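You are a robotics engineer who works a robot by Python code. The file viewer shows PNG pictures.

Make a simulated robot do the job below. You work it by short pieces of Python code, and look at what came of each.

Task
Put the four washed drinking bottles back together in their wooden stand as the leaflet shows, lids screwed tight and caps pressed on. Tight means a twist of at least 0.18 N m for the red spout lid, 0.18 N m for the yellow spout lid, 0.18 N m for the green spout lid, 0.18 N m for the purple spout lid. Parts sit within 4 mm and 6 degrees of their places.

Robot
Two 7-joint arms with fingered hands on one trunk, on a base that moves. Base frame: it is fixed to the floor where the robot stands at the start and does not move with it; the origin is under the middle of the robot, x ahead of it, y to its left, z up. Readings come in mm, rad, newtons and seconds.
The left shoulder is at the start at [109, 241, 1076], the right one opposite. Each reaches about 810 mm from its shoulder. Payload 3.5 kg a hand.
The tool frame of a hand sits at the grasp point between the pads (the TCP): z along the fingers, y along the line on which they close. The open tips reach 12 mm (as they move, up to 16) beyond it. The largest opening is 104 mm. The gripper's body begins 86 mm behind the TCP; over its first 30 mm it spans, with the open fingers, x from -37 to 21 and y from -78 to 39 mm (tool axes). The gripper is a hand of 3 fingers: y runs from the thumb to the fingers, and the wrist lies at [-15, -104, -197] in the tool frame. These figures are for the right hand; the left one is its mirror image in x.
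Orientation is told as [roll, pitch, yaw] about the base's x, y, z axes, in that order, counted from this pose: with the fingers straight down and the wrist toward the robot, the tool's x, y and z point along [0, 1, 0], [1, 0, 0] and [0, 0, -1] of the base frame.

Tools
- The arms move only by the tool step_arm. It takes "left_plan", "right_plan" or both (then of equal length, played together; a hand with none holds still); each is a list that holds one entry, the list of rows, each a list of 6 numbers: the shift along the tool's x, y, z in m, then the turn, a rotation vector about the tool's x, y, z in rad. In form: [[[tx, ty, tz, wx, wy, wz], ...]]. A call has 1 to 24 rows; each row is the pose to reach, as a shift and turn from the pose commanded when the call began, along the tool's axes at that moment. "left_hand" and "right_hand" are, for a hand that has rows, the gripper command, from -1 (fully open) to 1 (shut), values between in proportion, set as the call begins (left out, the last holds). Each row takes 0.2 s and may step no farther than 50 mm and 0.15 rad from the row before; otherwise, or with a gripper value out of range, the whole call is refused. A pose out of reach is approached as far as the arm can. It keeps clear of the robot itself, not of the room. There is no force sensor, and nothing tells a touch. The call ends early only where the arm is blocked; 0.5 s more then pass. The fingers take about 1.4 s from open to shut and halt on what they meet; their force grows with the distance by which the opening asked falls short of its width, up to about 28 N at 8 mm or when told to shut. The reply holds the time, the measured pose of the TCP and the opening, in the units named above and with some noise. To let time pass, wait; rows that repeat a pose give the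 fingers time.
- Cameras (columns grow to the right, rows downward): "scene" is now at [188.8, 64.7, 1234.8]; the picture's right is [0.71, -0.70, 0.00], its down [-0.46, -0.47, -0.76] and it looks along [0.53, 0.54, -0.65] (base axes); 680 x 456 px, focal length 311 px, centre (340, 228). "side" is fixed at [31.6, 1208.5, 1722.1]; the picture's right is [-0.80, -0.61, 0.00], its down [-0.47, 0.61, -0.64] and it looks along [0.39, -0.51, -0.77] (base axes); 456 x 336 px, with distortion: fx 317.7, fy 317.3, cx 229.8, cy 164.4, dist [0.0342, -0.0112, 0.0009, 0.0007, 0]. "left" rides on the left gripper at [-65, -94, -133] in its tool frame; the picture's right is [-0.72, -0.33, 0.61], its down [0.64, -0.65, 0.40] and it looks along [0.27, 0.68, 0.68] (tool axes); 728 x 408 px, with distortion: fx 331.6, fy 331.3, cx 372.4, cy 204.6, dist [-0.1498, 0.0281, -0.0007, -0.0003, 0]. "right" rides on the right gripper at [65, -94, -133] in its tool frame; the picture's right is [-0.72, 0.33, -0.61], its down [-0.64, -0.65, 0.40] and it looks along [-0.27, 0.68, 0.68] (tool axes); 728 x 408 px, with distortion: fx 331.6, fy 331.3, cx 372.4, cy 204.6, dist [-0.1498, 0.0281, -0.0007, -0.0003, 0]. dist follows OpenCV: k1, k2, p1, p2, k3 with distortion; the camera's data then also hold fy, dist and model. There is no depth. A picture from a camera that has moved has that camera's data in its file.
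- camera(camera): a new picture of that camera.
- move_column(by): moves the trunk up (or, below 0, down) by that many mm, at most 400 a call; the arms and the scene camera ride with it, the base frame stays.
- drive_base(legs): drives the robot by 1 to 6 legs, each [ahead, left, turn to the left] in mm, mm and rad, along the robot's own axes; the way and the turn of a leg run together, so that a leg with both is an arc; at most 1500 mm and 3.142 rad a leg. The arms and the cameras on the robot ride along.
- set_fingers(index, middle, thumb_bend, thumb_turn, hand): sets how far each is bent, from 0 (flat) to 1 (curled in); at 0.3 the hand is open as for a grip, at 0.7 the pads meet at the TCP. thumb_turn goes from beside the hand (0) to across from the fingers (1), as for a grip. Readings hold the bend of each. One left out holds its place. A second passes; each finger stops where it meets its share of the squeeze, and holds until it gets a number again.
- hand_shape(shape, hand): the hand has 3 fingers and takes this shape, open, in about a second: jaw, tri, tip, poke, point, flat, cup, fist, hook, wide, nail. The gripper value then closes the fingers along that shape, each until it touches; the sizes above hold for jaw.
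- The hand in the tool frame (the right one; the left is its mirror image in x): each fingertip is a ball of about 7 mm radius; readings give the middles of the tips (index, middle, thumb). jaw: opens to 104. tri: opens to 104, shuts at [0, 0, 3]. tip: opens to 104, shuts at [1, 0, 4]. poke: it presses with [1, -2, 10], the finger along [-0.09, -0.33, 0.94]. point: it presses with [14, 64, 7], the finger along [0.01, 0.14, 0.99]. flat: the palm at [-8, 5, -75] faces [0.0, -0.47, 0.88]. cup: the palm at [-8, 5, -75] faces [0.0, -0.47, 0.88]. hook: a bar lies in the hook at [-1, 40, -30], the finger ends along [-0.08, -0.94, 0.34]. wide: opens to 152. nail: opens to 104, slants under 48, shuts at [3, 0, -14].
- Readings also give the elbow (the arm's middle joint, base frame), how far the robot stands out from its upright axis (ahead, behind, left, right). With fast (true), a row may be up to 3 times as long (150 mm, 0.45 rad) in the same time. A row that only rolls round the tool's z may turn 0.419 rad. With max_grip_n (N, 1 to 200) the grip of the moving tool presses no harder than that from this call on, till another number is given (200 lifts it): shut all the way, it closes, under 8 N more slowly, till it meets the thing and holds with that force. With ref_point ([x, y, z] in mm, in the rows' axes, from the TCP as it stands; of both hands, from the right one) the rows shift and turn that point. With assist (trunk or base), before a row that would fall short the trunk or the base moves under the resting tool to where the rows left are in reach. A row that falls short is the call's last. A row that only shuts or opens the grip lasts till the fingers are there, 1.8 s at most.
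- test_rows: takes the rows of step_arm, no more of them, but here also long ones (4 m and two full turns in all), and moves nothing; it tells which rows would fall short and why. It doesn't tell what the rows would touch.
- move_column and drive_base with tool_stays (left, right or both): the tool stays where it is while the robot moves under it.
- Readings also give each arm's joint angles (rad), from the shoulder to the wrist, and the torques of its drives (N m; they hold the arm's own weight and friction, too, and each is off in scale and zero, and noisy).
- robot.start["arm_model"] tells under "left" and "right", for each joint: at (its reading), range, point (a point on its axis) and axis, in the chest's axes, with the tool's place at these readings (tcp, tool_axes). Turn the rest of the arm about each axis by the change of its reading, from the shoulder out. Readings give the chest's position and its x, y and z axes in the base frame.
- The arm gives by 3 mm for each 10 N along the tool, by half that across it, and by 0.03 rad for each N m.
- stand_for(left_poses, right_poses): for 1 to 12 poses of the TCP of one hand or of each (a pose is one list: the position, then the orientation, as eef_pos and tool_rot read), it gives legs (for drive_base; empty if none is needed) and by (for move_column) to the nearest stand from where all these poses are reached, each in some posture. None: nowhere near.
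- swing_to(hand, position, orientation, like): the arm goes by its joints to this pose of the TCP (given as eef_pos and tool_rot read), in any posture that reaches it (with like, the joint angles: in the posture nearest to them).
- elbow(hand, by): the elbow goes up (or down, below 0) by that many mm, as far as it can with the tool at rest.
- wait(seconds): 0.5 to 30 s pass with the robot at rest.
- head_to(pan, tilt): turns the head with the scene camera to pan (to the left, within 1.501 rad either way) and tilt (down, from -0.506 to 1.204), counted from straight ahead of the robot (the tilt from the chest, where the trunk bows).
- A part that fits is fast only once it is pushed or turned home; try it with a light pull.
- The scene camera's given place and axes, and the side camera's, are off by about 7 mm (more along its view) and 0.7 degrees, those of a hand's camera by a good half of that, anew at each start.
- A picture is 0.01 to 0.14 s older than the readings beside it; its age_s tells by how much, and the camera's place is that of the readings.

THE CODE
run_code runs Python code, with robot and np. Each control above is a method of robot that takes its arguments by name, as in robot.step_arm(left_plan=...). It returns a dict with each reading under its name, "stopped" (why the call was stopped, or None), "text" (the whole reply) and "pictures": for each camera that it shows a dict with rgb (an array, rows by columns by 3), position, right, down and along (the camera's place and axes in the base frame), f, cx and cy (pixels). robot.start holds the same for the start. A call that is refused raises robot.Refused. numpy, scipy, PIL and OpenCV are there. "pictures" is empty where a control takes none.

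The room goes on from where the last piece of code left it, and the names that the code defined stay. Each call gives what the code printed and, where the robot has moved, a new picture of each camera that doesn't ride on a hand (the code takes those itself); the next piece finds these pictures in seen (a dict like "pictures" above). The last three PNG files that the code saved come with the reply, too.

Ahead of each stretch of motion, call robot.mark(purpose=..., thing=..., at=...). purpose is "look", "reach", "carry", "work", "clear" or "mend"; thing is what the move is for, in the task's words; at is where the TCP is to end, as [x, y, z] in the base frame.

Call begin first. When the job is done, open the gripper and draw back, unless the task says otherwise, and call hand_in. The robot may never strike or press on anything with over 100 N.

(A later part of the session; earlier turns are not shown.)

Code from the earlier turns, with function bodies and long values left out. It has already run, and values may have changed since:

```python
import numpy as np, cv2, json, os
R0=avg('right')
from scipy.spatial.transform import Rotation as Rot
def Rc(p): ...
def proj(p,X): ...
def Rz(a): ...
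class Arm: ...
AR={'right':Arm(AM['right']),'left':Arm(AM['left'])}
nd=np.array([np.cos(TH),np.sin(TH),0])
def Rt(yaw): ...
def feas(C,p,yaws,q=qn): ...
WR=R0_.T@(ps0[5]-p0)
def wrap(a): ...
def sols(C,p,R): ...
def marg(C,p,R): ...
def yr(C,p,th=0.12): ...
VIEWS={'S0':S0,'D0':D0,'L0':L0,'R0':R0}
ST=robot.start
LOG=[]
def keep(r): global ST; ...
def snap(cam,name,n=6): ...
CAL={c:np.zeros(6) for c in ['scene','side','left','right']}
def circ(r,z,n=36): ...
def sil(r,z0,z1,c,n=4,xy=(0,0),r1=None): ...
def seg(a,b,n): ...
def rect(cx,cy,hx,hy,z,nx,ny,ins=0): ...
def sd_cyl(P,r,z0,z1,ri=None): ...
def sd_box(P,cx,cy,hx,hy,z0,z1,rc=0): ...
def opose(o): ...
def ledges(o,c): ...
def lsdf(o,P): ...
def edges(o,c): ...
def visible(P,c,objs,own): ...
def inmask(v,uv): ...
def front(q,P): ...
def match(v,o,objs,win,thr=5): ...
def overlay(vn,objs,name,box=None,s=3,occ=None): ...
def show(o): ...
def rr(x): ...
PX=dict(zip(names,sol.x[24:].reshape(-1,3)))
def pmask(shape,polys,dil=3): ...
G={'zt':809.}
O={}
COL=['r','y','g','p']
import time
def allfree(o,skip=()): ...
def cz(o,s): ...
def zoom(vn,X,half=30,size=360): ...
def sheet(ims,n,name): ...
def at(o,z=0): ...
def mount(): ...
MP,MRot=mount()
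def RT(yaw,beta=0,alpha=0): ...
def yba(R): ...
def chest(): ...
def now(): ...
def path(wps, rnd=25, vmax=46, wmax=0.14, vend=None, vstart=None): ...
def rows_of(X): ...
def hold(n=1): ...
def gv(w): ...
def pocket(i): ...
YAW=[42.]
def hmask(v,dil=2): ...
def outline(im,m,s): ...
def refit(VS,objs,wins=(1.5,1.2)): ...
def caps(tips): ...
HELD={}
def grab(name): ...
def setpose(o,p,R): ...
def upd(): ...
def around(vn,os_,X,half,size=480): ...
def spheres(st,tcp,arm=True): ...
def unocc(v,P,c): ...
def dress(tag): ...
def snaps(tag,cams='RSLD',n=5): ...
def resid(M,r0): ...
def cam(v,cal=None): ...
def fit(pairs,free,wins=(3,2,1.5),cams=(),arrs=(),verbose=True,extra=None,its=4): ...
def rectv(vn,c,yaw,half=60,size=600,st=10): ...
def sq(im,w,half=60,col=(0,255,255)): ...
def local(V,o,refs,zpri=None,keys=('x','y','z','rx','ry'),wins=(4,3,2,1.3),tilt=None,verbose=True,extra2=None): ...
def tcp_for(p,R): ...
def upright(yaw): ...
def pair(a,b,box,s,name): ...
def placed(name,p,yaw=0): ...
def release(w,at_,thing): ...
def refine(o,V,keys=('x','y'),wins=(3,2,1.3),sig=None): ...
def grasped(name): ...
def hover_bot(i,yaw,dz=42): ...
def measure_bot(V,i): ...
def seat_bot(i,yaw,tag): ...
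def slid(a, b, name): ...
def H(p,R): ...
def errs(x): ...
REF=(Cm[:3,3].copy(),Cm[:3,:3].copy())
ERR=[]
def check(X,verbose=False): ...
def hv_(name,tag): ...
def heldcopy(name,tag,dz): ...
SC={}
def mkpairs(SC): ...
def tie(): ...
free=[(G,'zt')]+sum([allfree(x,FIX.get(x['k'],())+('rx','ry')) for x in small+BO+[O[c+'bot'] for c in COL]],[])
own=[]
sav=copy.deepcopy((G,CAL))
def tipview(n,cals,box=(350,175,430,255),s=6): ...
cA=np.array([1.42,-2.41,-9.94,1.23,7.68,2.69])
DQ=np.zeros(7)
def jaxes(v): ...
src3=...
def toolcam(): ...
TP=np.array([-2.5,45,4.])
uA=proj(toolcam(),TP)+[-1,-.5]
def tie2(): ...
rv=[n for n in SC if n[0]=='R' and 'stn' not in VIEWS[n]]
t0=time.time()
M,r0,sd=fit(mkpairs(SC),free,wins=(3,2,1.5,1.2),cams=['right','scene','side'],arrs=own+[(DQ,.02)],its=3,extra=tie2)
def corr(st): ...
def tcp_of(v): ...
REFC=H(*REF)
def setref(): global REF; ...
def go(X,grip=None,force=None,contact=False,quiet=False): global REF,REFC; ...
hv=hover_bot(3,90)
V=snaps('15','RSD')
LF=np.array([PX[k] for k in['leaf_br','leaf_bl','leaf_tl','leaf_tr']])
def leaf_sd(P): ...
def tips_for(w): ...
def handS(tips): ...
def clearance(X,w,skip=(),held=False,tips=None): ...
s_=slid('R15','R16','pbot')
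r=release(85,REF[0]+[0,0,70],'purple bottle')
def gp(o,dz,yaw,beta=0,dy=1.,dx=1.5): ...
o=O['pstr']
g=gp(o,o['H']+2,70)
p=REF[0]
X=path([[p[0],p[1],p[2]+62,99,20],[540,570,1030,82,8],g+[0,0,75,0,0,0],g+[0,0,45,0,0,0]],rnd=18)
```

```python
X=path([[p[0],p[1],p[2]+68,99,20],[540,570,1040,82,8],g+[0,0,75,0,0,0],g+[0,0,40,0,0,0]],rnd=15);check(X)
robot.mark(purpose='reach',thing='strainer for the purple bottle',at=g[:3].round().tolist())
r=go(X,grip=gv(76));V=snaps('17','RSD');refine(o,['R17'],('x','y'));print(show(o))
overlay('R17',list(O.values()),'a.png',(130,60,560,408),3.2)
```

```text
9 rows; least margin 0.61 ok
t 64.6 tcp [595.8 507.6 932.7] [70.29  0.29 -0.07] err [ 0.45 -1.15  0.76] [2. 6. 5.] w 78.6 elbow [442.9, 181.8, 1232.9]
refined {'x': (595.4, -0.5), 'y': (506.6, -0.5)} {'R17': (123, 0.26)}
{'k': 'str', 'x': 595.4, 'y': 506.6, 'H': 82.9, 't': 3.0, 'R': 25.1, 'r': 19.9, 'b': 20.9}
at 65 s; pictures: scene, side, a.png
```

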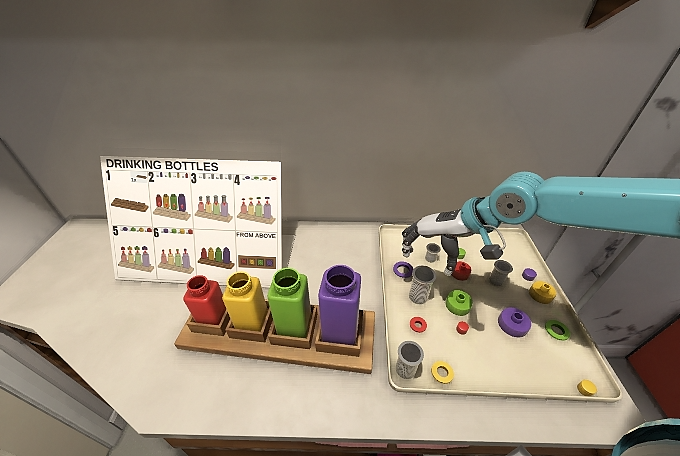

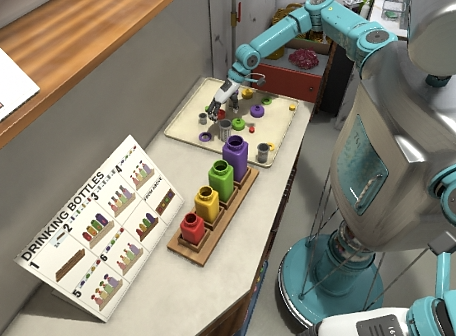

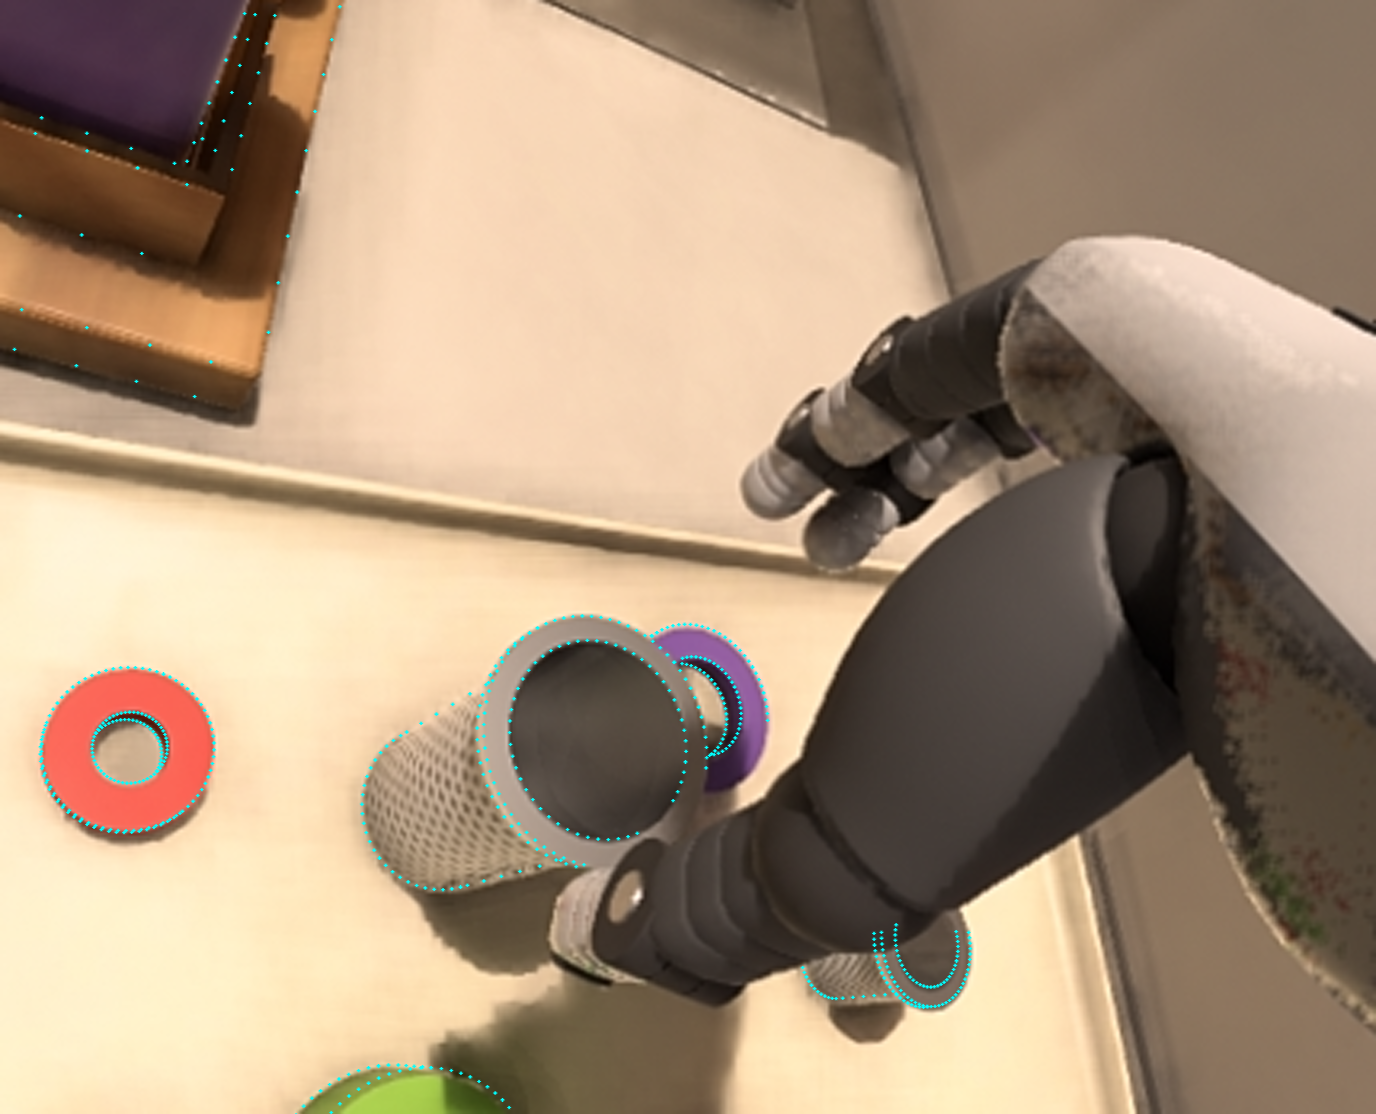

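```python
for n in ['S14','S17']:
    VIEWS[n]['own']=np.zeros(6);st=dict(O['stand']);fit([(n,st,[st]+[x for x in (O.values() if n=='S17' else SC[n][0]) if x['k']=='bot'])],[(st,k) for k in['x','y','yaw']],wins=(2,1.3),verbose=False);print(n,[round(float(st[k]),2) for k in['x','y','yaw']])
ps0=dict(o);g=gp(o,o['H']+2,70)
r=go(path([g],vend=8));r=go(hold(),grip=1,force=6,contact=True);print(r['right_fingertips'])
grasped('pstr');V=snaps('18','RSD')
def inhand(V,keys=('x','y','z','rx','ry'),zs=.5,tilt=15,wins=(5,3,2,1.3)):
    o=O[HELD['name']];upd();zk=HELD['zb']+now()[0][2]-HELD['z0'];occ=list(O.values());t0=[o['rx'],o['ry']];x0=at(o)
    M,r0,sd=fit([(n,o,occ) for n in V],[(o,k) for k in keys],wins=wins,extra=lambda:np.array([(o['z']-zk)/zs,(o['rx']-t0[0])/tilt,(o['ry']-t0[1])/tilt]),verbose=False,its=3)
    grab2();print('moved',at(o)-x0,'dz',round(o['z']-zk,2),'tilt',round(o['rx']),round(o['ry']),'in hand',HELD['p'],sd.round(2),end=' ');resid(M,r0)
def grab2():
    p,R=now();po,Ro=opose(O[HELD['name']]);HELD.update(p=R.T@(po-p),R=R.T@Ro)
inhand(['R18']);inhand(V)
sheet([around(n,[o],at(o,55),60,600) for n in V[:2]],2,'a.png')
```

```text
S14 [418.81, 779.86, 9.71]
S17 [418.73, 779.84, 9.71]
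t 65.6 tcp [594.83 507.62 890.69] [70.29  0.22 -0.03] err [ 0.43 -0.35 -0.48] [2. 3. 6.] w 78.6 elbow [447.9, 193.9, 1228.4]
t 67.7 tcp [594.74 507.53 890.65] [70.28  0.21 -0.  ] err [ 0.34 -0.44 -0.53] [1. 3. 5.] w 40.0 elbow [447.9, 193.9, 1228.4]
[[5.7, 21.6, 3.8], [-11.8, 22.3, 4.2], [-0.3, -33.4, 2.1]]
moved [-0.1   0.48 -0.03] dz -0.03 tilt 3 -9 in hand [-0.96 -0.2  84.35] [0.31 0.27 0.24 3.48 3.18] {'R18': (28, 0.34)}
moved [ 1.15  1.23 -0.02] dz -0.04 tilt 18 -22 in hand [-1.63  1.34 84.37] [0.25 0.25 0.21 3.33 2.67] {'R18': (34, 0.51), 'S18': (71, 0.38), 'D18': (63, 0.35)}
at 68 s; pictures: scene, side, a.png
```

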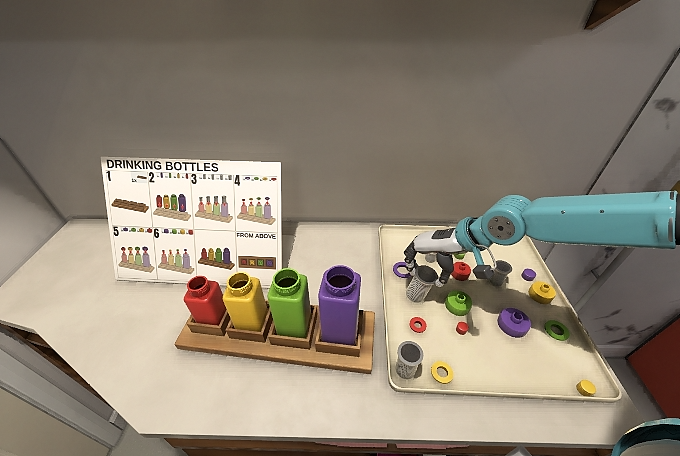

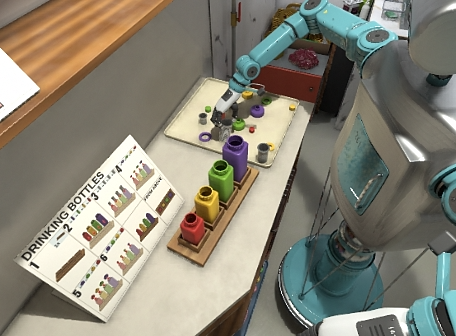

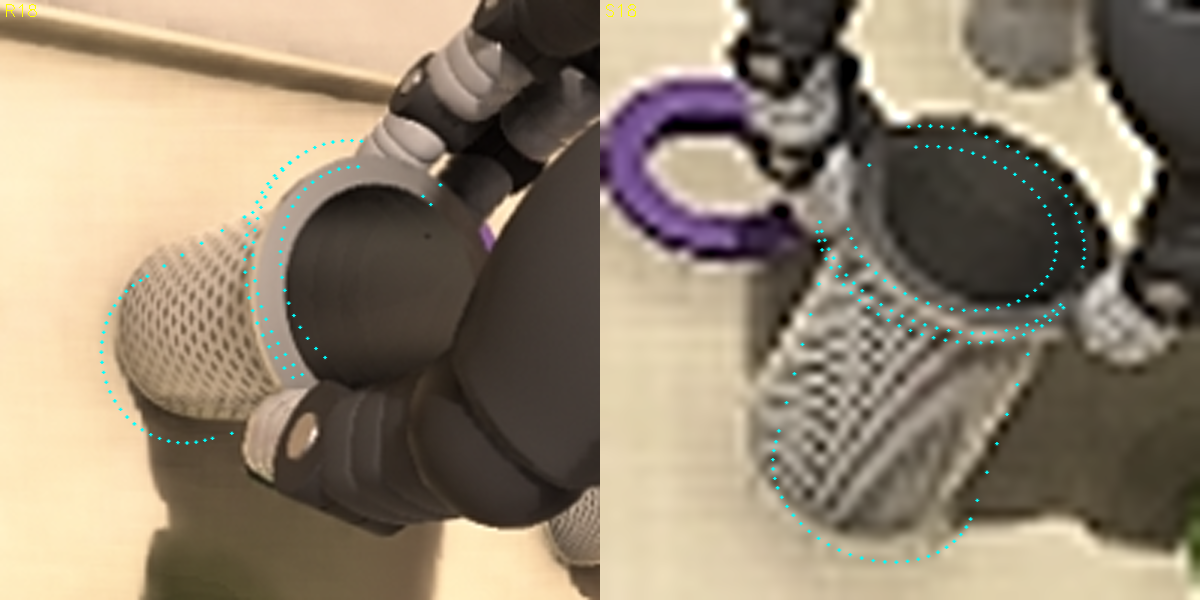

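```python
p,R=now();best=[]
for tl in (.1,.17,.24):
    for dz in(0,3):
        x=dict(o);Ro=Rot.from_rotvec(-R[:,0]*tl*np.sign(np.cross(-R[:,0],[0,0,1.])@(-R[:,1]))).as_matrix();top=at(ps0,ps0['H']+dz+1)-R[:,1]*4.5;setpose(x,top-Ro[:,2]*x['H'],Ro)
        occ=[x]+[y for y in O.values() if y is not o]
        M,r0,sd=fit([(n,x,occ) for n in V],[(x,k) for k in['x','y','z','rx','ry']],wins=(6,4,3,2,1.3),verbose=False,its=3);rr_=np.concatenate(r0);best.append((np.mean(np.minimum(abs(rr_),1)),len(rr_),x))
for b in best: print(round(b[0],2),b[1],show(b[2]))
o.update(min(best,key=lambda b:b[0])[2]);grab2();print(HELD['p'],HELD['R'][:,2],HELD['p']+HELD['R'][:,2]*o['H'])
sheet([around(n,[o],at(o,55),60,600) for n in V[:2]]+[zoom('S18',at(o,70),55,600),zoom('R18',at(o,70),55,600)],2,'a.png')
```

```text
0.3 240 {'k': 'str', 'x': 597.7, 'y': 514.6, 'H': 82.9, 't': 3.0, 'R': 25.1, 'r': 19.9, 'b': 20.9, 'z': 810.3, 'rx': 155.8, 'ry': -33.7, 'yaw': -0.0}
0.3 240 {'k': 'str', 'x': 597.7, 'y': 514.6, 'H': 82.9, 't': 3.0, 'R': 25.1, 'r': 19.9, 'b': 20.9, 'z': 810.3, 'rx': 155.8, 'ry': -33.8, 'yaw': -0.0}
0.3 240 {'k': 'str', 'x': 597.7, 'y': 514.5, 'H': 82.9, 't': 3.0, 'R': 25.1, 'r': 19.9, 'b': 20.9, 'z': 810.3, 'rx': 155.7, 'ry': -33.9, 'yaw': -0.0}
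0.3 239 {'k': 'str', 'x': 597.7, 'y': 514.5, 'H': 82.9, 't': 3.0, 'R': 25.1, 'r': 19.9, 'b': 20.9, 'z': 810.3, 'rx': 155.6, 'ry': -33.9, 'yaw': -0.0}
0.29 227 {'k': 'str', 'x': 597.6, 'y': 515.7, 'H': 82.9, 't': 3.0, 'R': 25.1, 'r': 19.9, 'b': 20.9, 'z': 810.6, 'rx': 170.1, 'ry': -33.1, 'yaw': -0.1}
0.33 222 {'k': 'str', 'x': 599.0, 'y': 516.5, 'H': 82.9, 't': 3.0, 'R': 25.1, 'r': 19.9, 'b': 20.9, 'z': 810.6, 'rx': 179.5, 'ry': -48.8, 'yaw': -0.1}
[-0.21  8.61 80.1 ] [-0.02 -0.17 -0.99] [-2.07 -5.51 -1.54]
at 68 s; pictures: a.png
```

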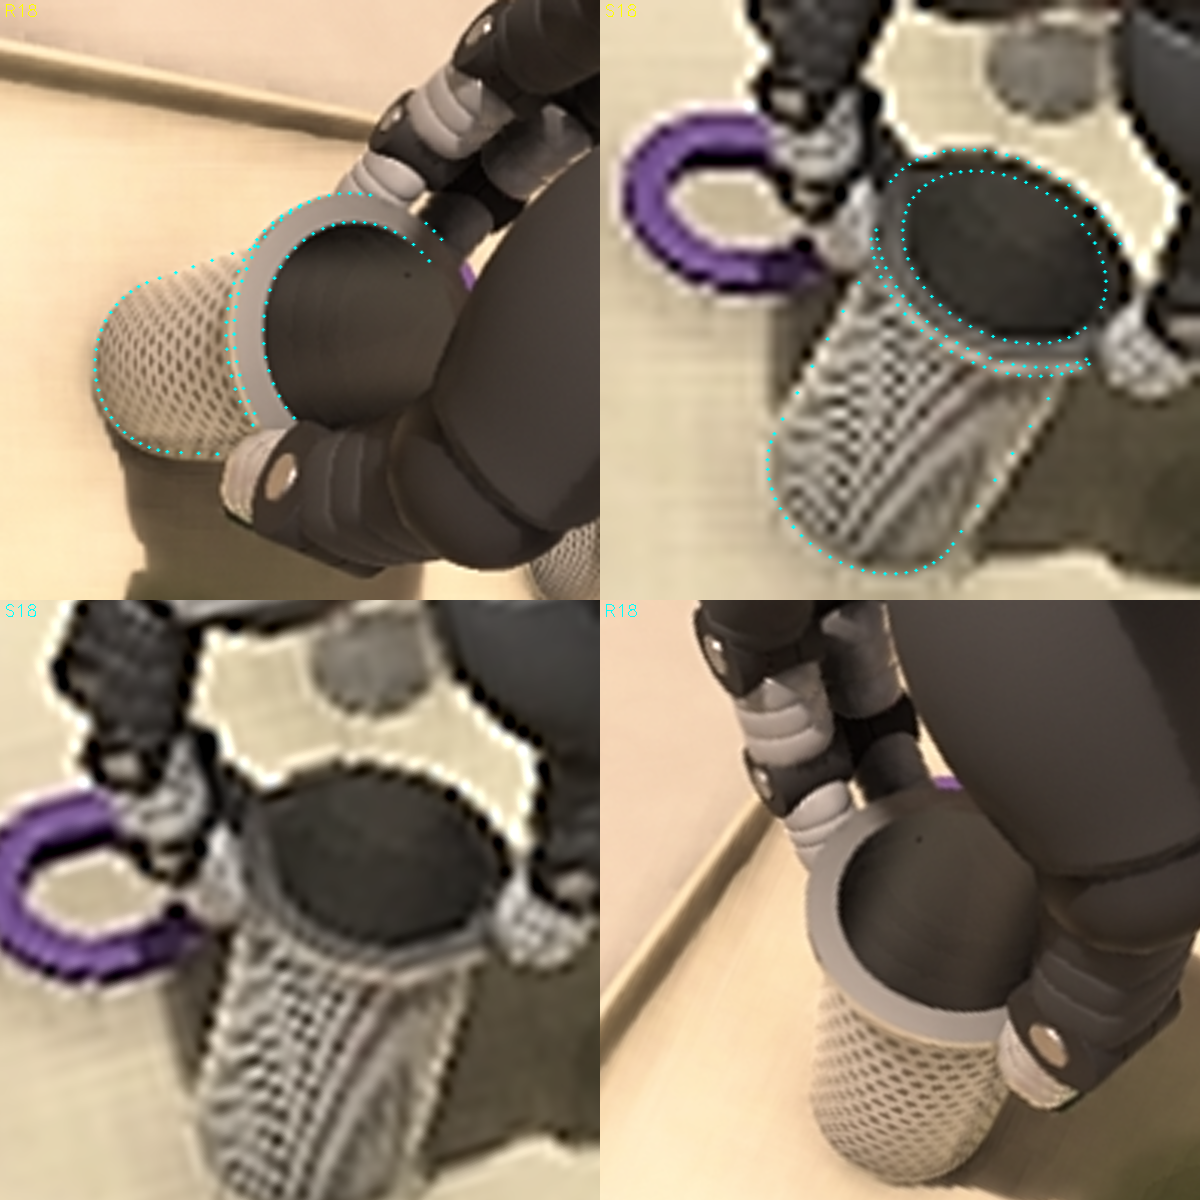

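```python
robot.mark(purpose='mend',thing='strainer for the purple bottle',at=(REF[0]+REF[1][:,1]*9.5-[0,0,8]).round().tolist())
x0=hold()[0];d=np.r_[REF[1][:,1]*9.5-[0,0,8],0,0,0]
r=go([x0+d*t for t in(.25,.6,.9,1)],contact=True);print(r['right_fingertips'])
V=snaps('19','RSD')
def multifit(V,o,inits,keys=('x','y','z','rx','ry'),wins=(5,3,2,1.3),extra=None):
    best=[]
    for p_,R_ in inits:
        x=dict(o);setpose(x,p_,R_);occ=[x]+[y for y in O.values() if y is not o]
        M,r0,sd=fit([(n,x,occ) for n in V],[(x,k) for k in keys],wins=wins,verbose=False,its=3,extra=(lambda:extra(x)) if extra else None);rr_=np.concatenate(r0);best.append((np.sum(np.exp(-(rr_/.5)**2)),len(rr_),x,M,r0))
    print([(round(b[0]),b[1]) for b in best],end=' ');b=max(best,key=lambda b:b[0]);o.update(b[2]);resid(b[3],b[4]);print(show(o))
p,R=now()
ini=[]
for tl in(0,.08,.16):
    Ro=Rot.from_rotvec(R[:,0]*tl).as_matrix();Ro=Ro if Ro[:,2]@R[:,1]<=0 else Ro.T;ini.append((p+R@[-2,-3,-6.5]-Ro[:,2]*o['H'],Ro))
multifit(V,o,ini);grab2();print(HELD['p'],HELD['R'][:,2],HELD['p']+HELD['R'][:,2]*o['H'])
sheet([around(n,[o],at(o,55),60,600) for n in V[:2]],2,'a.png')
```

```text
t 68.9 tcp [596.39 517.25 884.13] [70.35  0.3   0.07] err [-1.24  0.37  0.99] [0. 5. 7.] w 33.8 elbow [454.3, 204.3, 1220.4]
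[[5.8, 18.5, 3.7], [-11.2, 20.5, 4.8], [0.5, -31.9, 2.9]]
[(95, 214), (93, 203), (89, 179)] {'R19': (69, 0.36), 'S19': (78, 0.62), 'D19': (67, 0.55)}
{'k': 'str', 'x': 596.1, 'y': 512.6, 'H': 82.9, 't': 3.0, 'R': 25.1, 'r': 19.9, 'b': 20.9, 'z': 811.4, 'rx': -7.2, 'ry': -16.4, 'yaw': 0.0}
[-1.65 -4.44 72.75] [ 0.02 -0.   -1.  ] [  0.26  -4.44 -10.1 ]
at 69 s; pictures: scene, side, a.png
```

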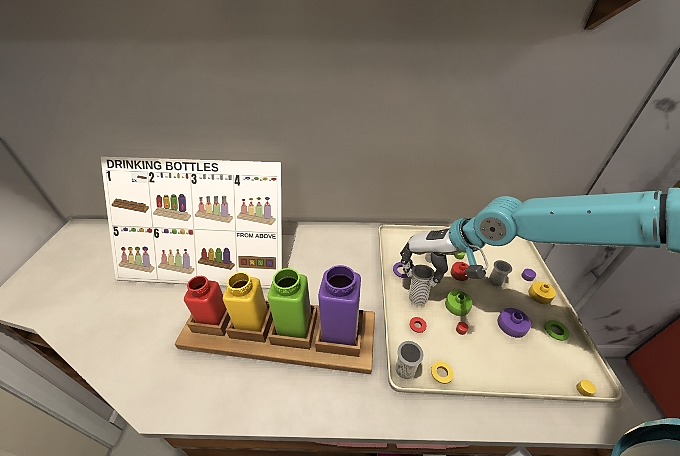

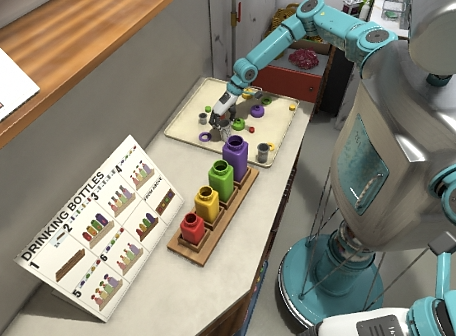

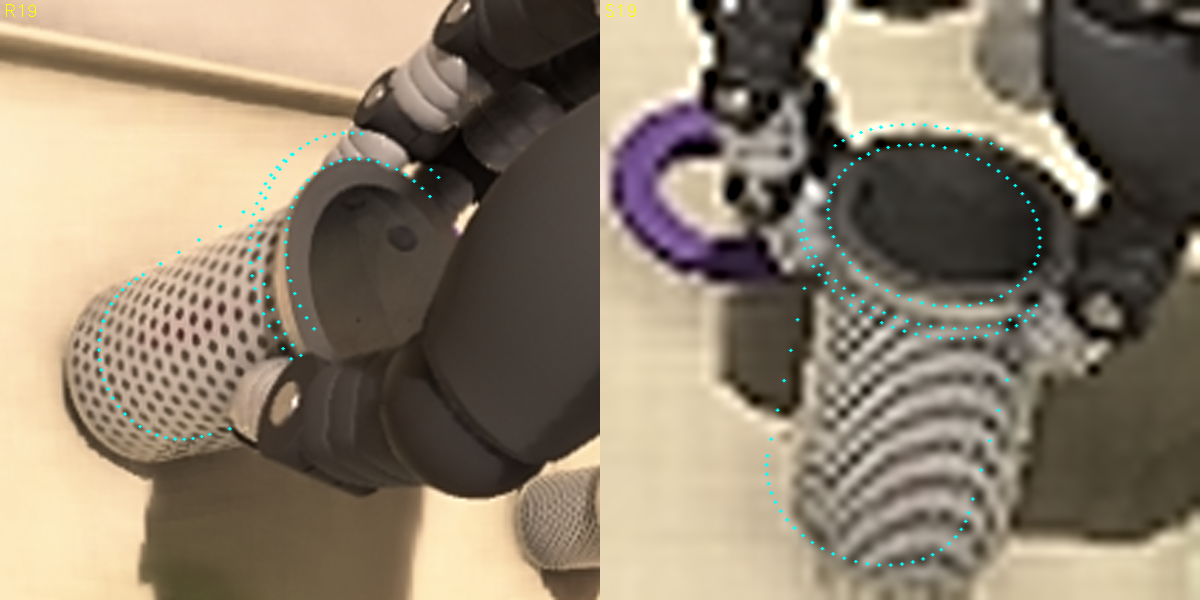

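```python
ini=[]
for ax,ay in[(-.2,.1),(-.3,.1),(-.2,.2),(-.3,.2),(-.15,.05),(-.25,0)]:
    a_=R@np.array([ax,ay,-1.]);a_/=np.linalg.norm(a_);c_=np.cross([0,0,1.],a_);Ro=Rot.from_rotvec(c_/np.linalg.norm(c_)*np.arccos(a_[2])).as_matrix();ini.append((p+R@[-5,-4,-7]-Ro[:,2]*o['H'],Ro))
multifit(V,o,ini,wins=(8,5,3,2,1.3));grab2();print(HELD['p'],HELD['R'][:,2],HELD['p']+HELD['R'][:,2]*o['H'])
sheet([around(n,[o],at(o,50),65,600) for n in V[:2]]+[zoom('S19',at(o,50),65,600),zoom('R19',at(o,50),65,600)],2,'a.png')
```

```text
[(137, 221), (69, 159), (92, 183), (93, 186), (132, 215), (99, 170)] {'R19': (93, 0.19), 'S19': (70, 0.26), 'D19': (58, 0.44)}
{'k': 'str', 'x': 588.4, 'y': 506.5, 'H': 82.9, 't': 3.0, 'R': 25.1, 'r': 19.9, 'b': 20.9, 'z': 810.0, 'rx': -42.3, 'ry': 129.8, 'yaw': 0.0}
[  3.51 -12.69  74.13] [-0.1   0.08 -0.99] [-4.98 -5.9  -8.03]
at 69 s; pictures: a.png
```

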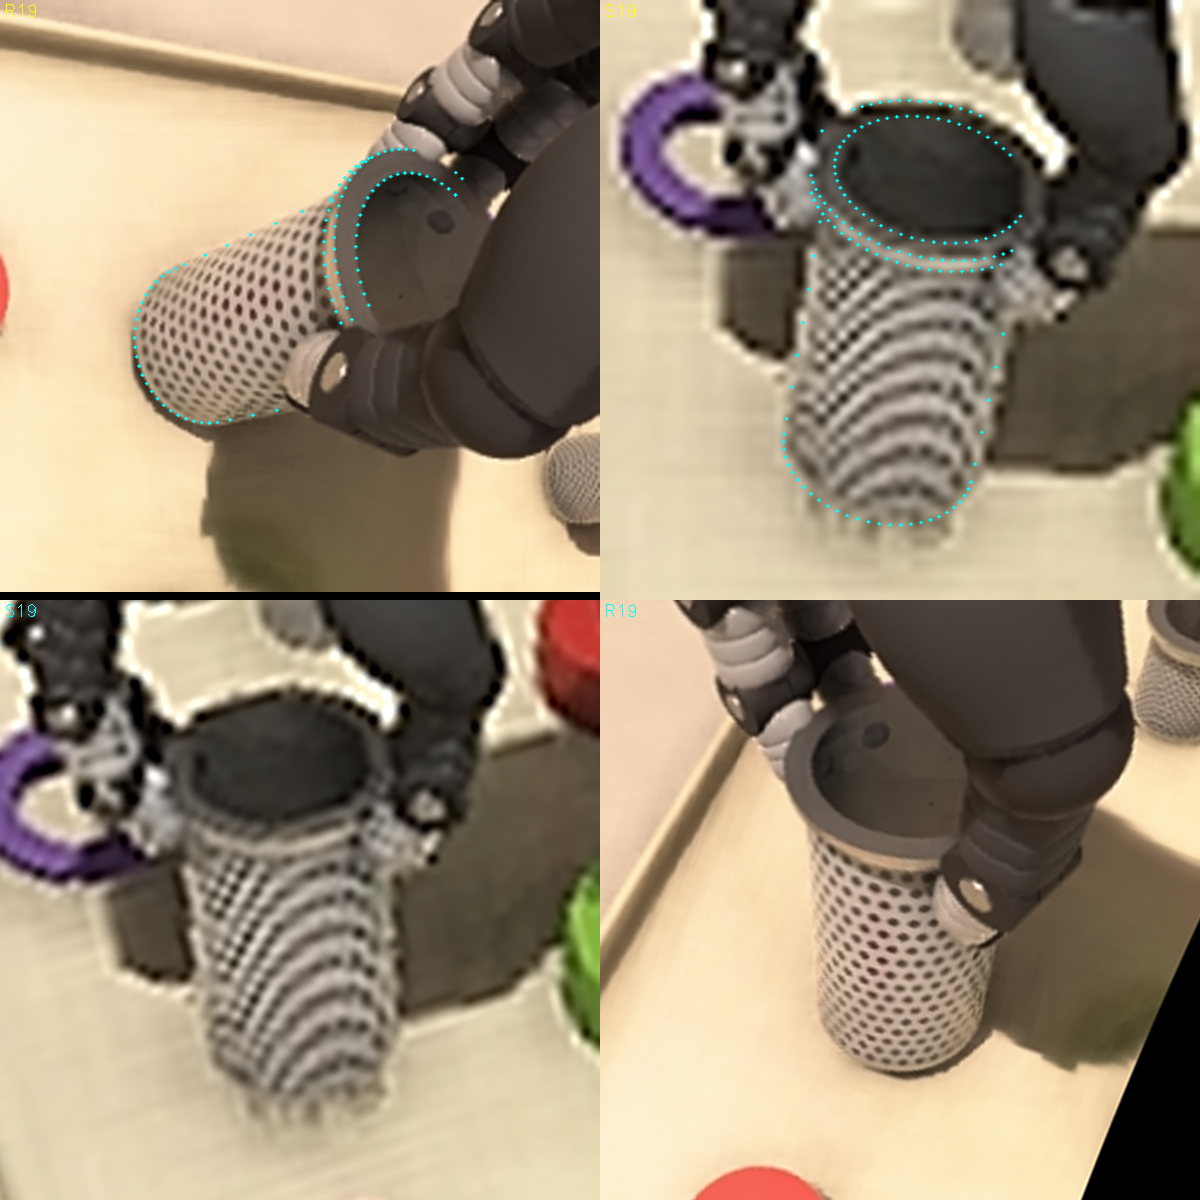

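```python
for i,c in enumerate(COL):
    b=O[c+'bot'];b.update(w=52+5*i,rc=9.3+.9*i,z=pocket(i)[2],rx=0,ry=0);print(c,round(b['H'],1),round(b['h'],1),end=' ');refine(b,['S17','D17','S19']+(['R12','R9','R15'] if i==0 else ['R12','R15'] if i==1 else ['R15'] if i==2 else []),('x','y','yaw','H','h'));print(at(b)-pocket(i))
def tcp_axis(pb,yaw):
    a=RT(yaw)@HELD['R'][:,2];c=np.cross(a,[0,0,1.]);n=np.linalg.norm(c);R=Rot.from_rotvec(c/max(n,1e-9)*np.arctan2(n,a[2])).as_matrix()@RT(yaw)
    e=yba(R);e[0]+=360*round((yaw-e[0])/360);return np.r_[np.array(pb)-R@HELD['p'],e]
def neck(c,dz=0): b=O[c+'bot'];p,R=opose(b);return p+R[:,2]*b['H']+[0,0,dz]
hv=tcp_axis(neck('p',10),92);p=REF[0];print(hv)
X=path([[p[0],p[1],p[2]+110,72,0],[520,585,1125,85,hv[4],hv[5]],hv+[0,0,25,0,0,0],hv],rnd=18);check(X);clearance(X[3:],36,held=True)
```

```text
r 123.3 104.3 refined {'x': (395.4, -0.5), 'y': (918.7, -0.5), 'yaw': (100.7, 0.0), 'H': (124.3, 1.0), 'h': (104.5, 0.2)} {'S17': (79, 0.23), 'D17': (72, 0.41), 'S19': (79, 0.27), 'R12': (89, 0.53), 'R9': (115, 0.27), 'R15': (63, 0.33)}
[0.11 0.01 0.  ]
y 147.9 128.8 refined {'x': (407.9, -0.7), 'y': (831.8, -0.6), 'yaw': (104.6, 3.5), 'H': (150.2, 2.3), 'h': (128.5, -0.3)} {'S17': (63, 0.22), 'D17': (49, 0.79), 'S19': (66, 0.3), 'R12': (183, 0.14), 'R15': (21, 0.53)}
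[-1.81 -2.58  0.  ]
g 161.5 141.8 refined {'x': (426.1, 0.2), 'y': (745.3, 0.2), 'yaw': (7.8, -1.3), 'H': (160.8, -0.7), 'h': (144.0, 2.2)} {'S17': (78, 0.21), 'D17': (70, 0.11), 'S19': (78, 0.21), 'R15': (30, 0.27)}
[1.09 0.13 0.  ]
p 185.3 165.9 refined {'x': (441.3, 0.1), 'y': (650.7, -0.1), 'yaw': (97.1, -2.6), 'H': (184.3, -1.0), 'h': (164.8, -1.1)} {'S17': (92, 0.17), 'D17': (70, 0.2), 'S19': (91, 0.21)}
[ 0.14 -0.11  0.  ]
[ 436.89  657.13 1094.61   91.76   -5.88   -4.72]
11 rows; least margin 0.26 ok
clear [('pbot', 10.0), ('rring', 30.2), ('pring', 37.1)]
at 69 s; pictures: scene, side
```

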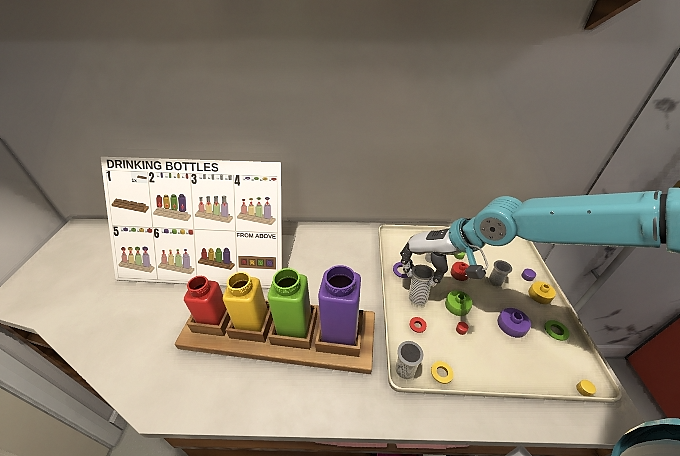

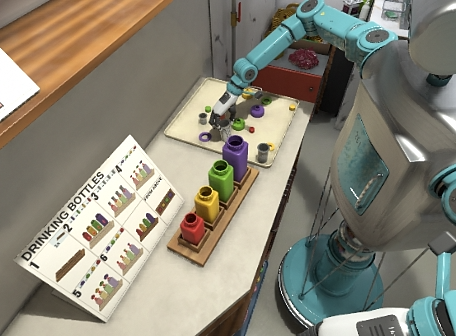

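```python
robot.mark(purpose='carry',thing='strainer for the purple bottle',at=(hv[:3]-[0,0,78]).round().tolist())
r=go(X);upd();print(r['right_fingertips'])
V=snaps('20')
for i,c in enumerate(COL):
    b=O[c+'bot'];b.update(H=124+20*i,h=104.5+20*i);setpose(b,pocket(i),upright(9.7))
overlay('R20',list(O.values()),'a.png',(150,40,520,408),3.2)
sheet([around('S20',list(O.values()),at(O['gbot'],170)+[0,20,0],190,900),around('D20',list(O.values()),at(O['gbot'],170)+[0,20,0],190,900)],2,'b.png')
```

```text
t 71.5 tcp [ 435.2   657.14 1094.1 ] [91.96 -5.5  -4.37] err [-0.62 -0.01  0.4 ] [-4.  5.  0.] w 30.9 elbow [482.9, 259.6, 1271.1]
[[5.8, 18.5, 3.7], [-11.2, 20.5, 4.8], [0.9, -31.7, 2.4]]
at 71 s; pictures: scene, side, a.png, b.png
```

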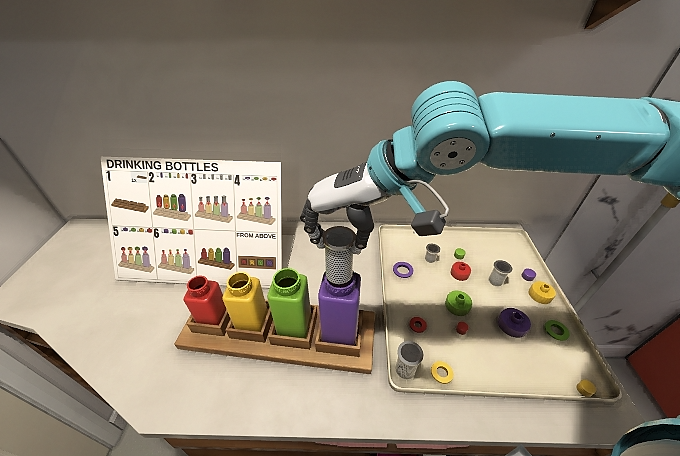

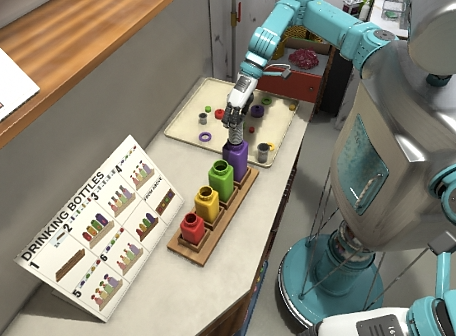

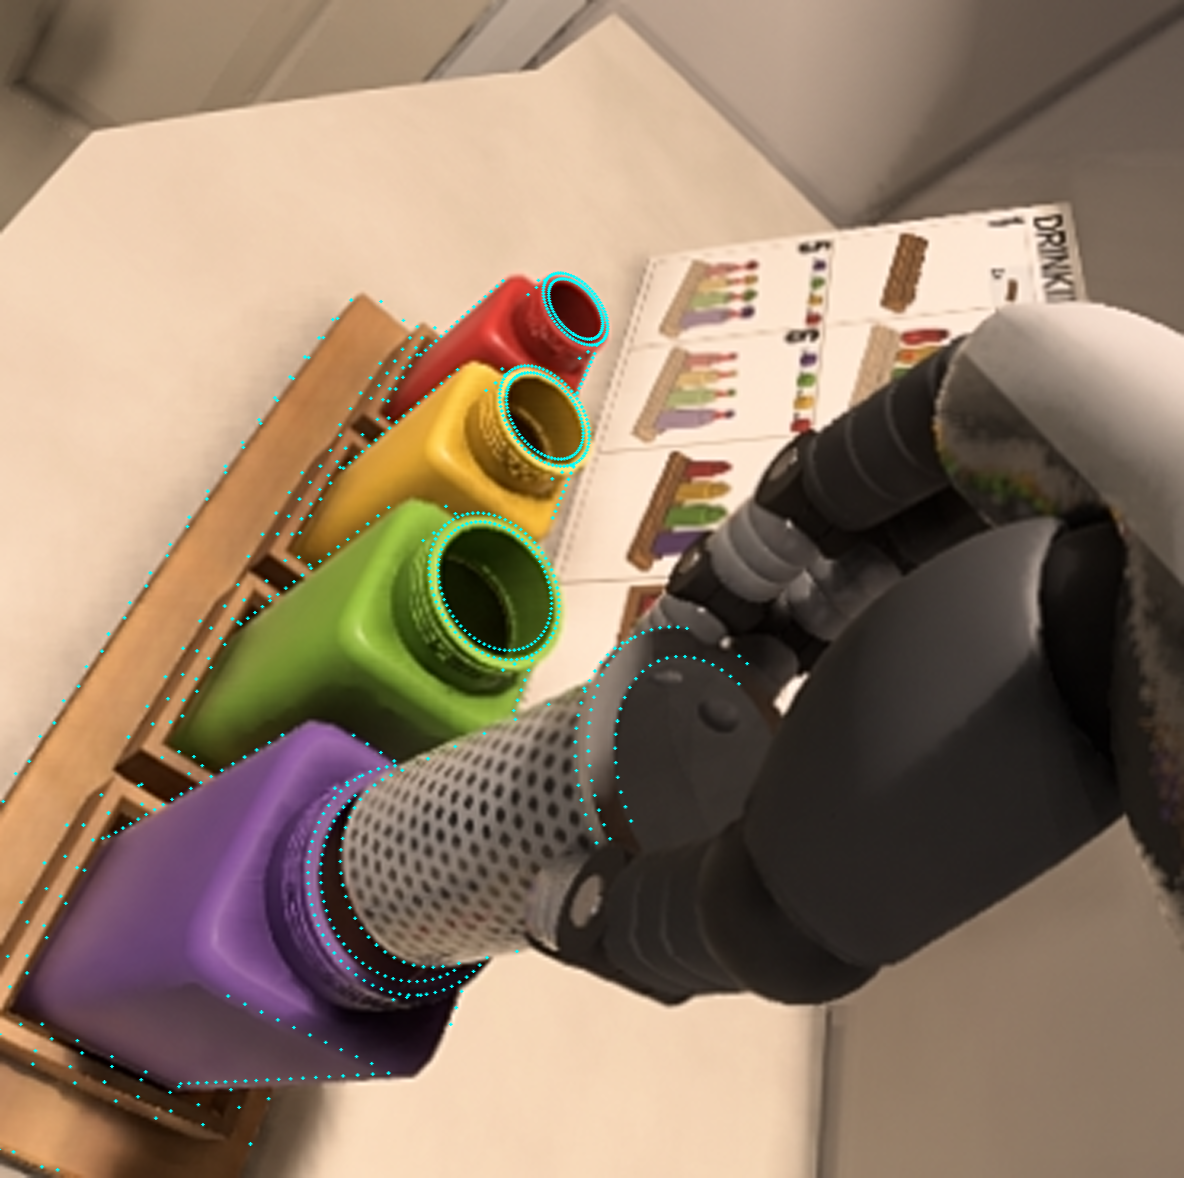

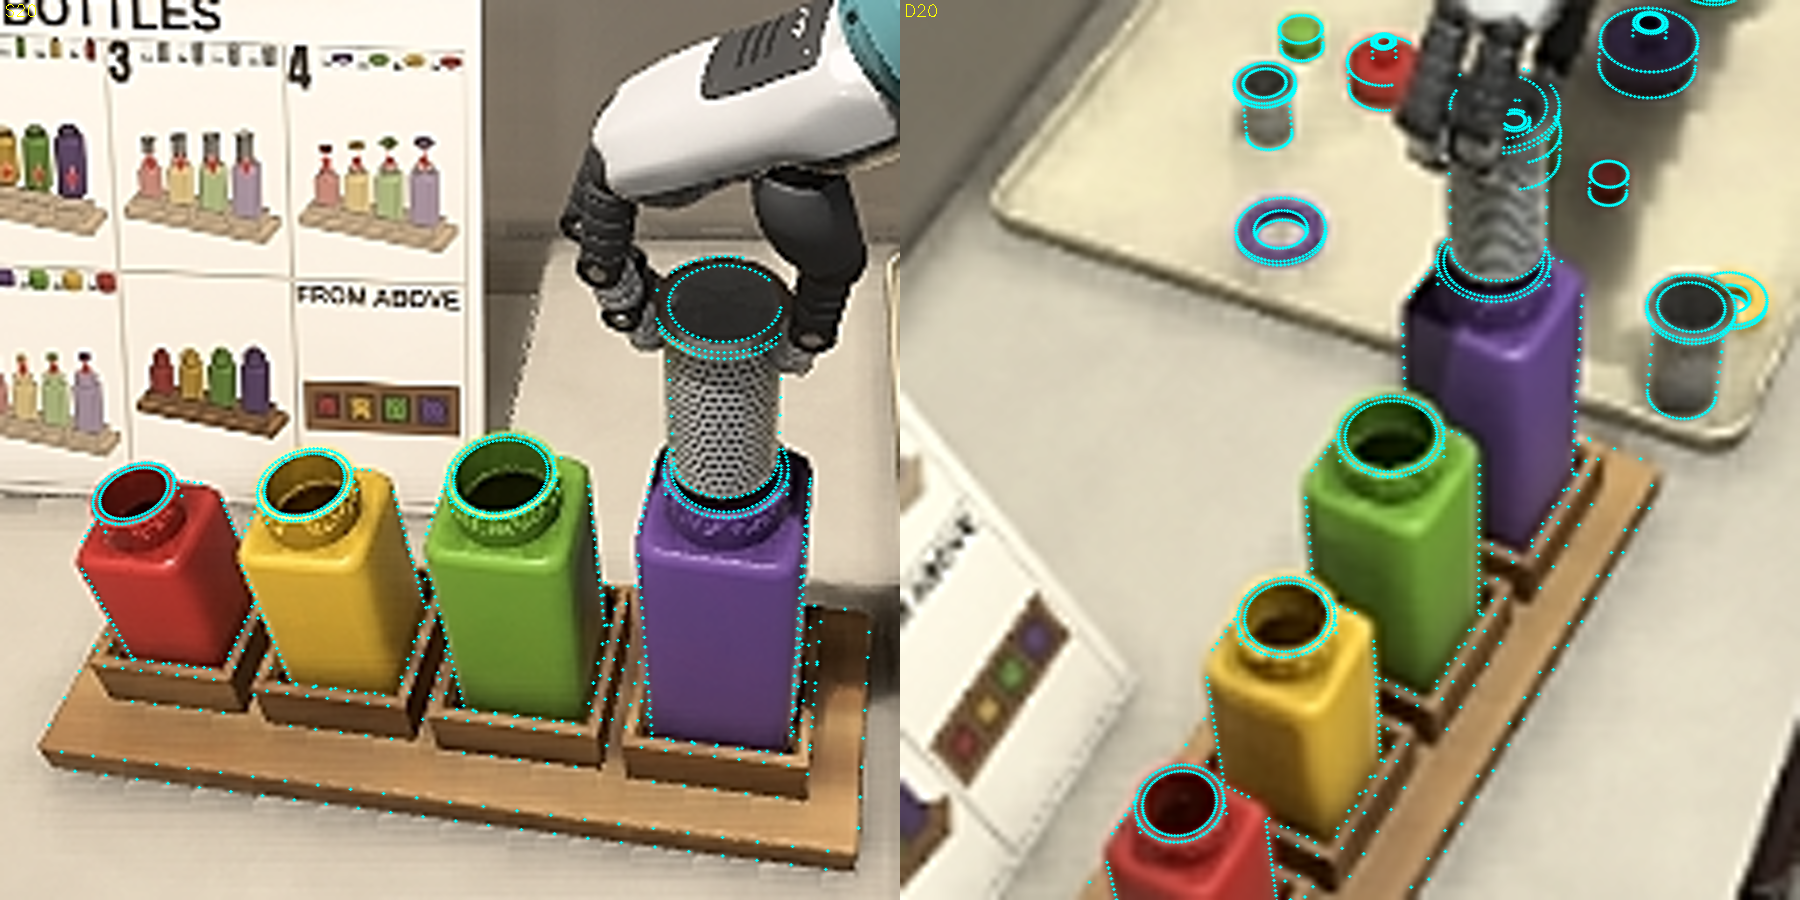

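```python
def align(V,refs,wins=(3,2,1.3)):
    arrs=[]
    for n in V: VIEWS[n]['own']=np.zeros(6);arrs.append((VIEWS[n]['own'],np.array([3,3,3,.5,.5,.5])*(.2 if n[0]=='L' else 1)))
    occ=list(O.values());M,r0,sd=fit([(n,x,occ) for n in V for x in refs],[],wins=wins,arrs=arrs,verbose=False,its=3);resid(M,r0);print({n:VIEWS[n]['own'].round(1).tolist() for n in V})
    return arrs
bots=[O[c+'bot'] for c in COL]
V=['R20','S20','D20']
arrs=align(V,bots+[O['stand']])
occ=list(O.values());M,r0,sd=fit([(n,x,occ) for n in V for x in bots+[O['stand']]],[(b,k) for b in bots for k in('x','y','yaw','H')],wins=(1.5,1.2),arrs=arrs,verbose=False,its=3);resid(M,r0)
for i,b in enumerate(bots): print(at(b)-pocket(i),round(b['H'],1),round(b['yaw'],1))
o=O['pstr'];upd();p0,R0_=opose(o)
multifit(V,o,[(p0+d,R0_) for d in([0,0,0],[1.5,0,0],[-1.5,0,0],[0,1.5,0],[0,-1.5,0])],wins=(3,2,1.3));print('off',at(o)-neck('p'))
sheet([around(n,[o,O['pbot']],neck('p',30),65,600) for n in V],3,'a.png')
```

```text
{'R20': (505, 0.39), 'S20': (571, 0.25), 'D20': (495, 0.25)}
{'R20': [0.6, -0.8, -0.1, 1.1, -1.1, 1.2], 'S20': [-0.1, -0.1, 0.1, 0.0, -0.1, 0.1], 'D20': [0.0, -0.1, -0.0, 0.3, 0.2, 0.1]}
{'R20': (477, 0.2), 'S20': (542, 0.23), 'D20': (470, 0.19)}
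[-0.49  0.31  0.  ] 123.1 10.2
[-0.79  0.58  0.  ] 142.6 9.7
[ 0.32 -0.03  0.  ] 162.4 9.2
[-0.95 -0.49  0.  ] 184.0 7.7
[(180, 258), (133, 207), (177, 254), (177, 257), (182, 260)] {'R20': (93, 0.18), 'S20': (98, 0.2), 'D20': (69, 0.19)}
{'k': 'str', 'x': 439.0, 'y': 651.4, 'H': 82.9, 't': 3.0, 'R': 25.1, 'r': 19.9, 'b': 20.9, 'z': 1019.0, 'rx': 3.8, 'ry': -0.5, 'yaw': 21.8}
off [-1.2   1.1   9.55]
at 71 s; pictures: a.png
```

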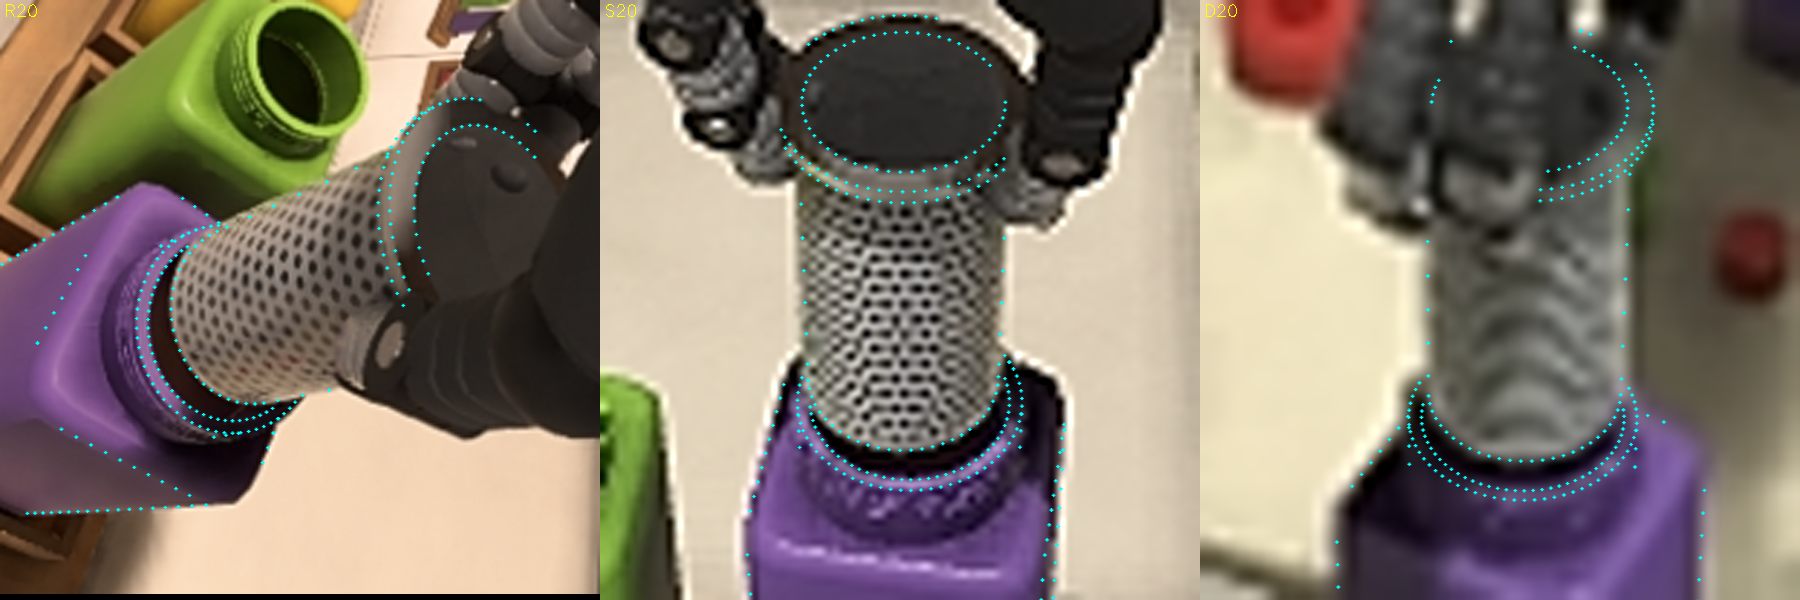

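```python
def settle(x,tol=.55):
    # aim of the next rows, corrected for how far the hand stands from its last aim
    p,R=now();o=O[HELD['name']];e=(p+R@HELD['p'])-(REF[0]+REF[1]@HELD['p']);e[2]=0
    return np.r_[-e,0,0,0] if np.linalg.norm(e)>tol else np.zeros(6)
def insert_str(c,yaw,tag):
    o=O[c+'str'];grab2();x0=tcp_axis(neck(c,2.5),yaw)
    r=go([x0+[0,0,3,0,0,0],x0],contact=False);d=settle(x0);print('corr',d[:2])
    tips=np.array(ST['right_fingertips']);low=(tips@RT(*x0[3:]).T)[:,2].min()+x0[2];dz=low-(neck(c)[2]+9.5);print('down',dz,'flange gap left',o['H']-3+2.5-dz)
    zs=[0.8,3.5,8]+list(np.linspace(8,dz,int(np.ceil((dz-8)/13))+1)[1:]);zs.insert(-1,dz-4)
    zs=sorted(set(zs));X=np.array([x0+(d if z<10 else d*.5)-[0,0,z,0,0,0] for z in zs])
    r=go(X,contact=True);upd();print(r['right_fingertips']);V=snaps(tag,'RS');sheet([around(n,[o,O[c+'bot']],neck(c,10),65,600) for n in V],2,'a.png')
insert_str('p',92,'21')
```

```text
t 72.4 tcp [ 435.84  656.51 1087.76] [91.98 -5.75 -4.1 ] err [-0.64  0.18  0.72] [-1. -5.  3.] w 30.3 elbow [483.3, 264.0, 1264.9]
corr [0. 0.]
down 61.495046222291535 flange gap left 20.88041389361372
t 74.4 tcp [ 436.3   656.06 1026.18] [91.94 -5.59 -4.03] err [-0.35 -0.21  0.6 ] [-2. -3.  3.] w 30.3 elbow [484.3, 264.5, 1246.4]
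[[5.8, 18.5, 3.7], [-11.2, 20.5, 4.8], [-0.4, -32.8, 3.4]]
at 74 s; pictures: scene, side, a.png
```

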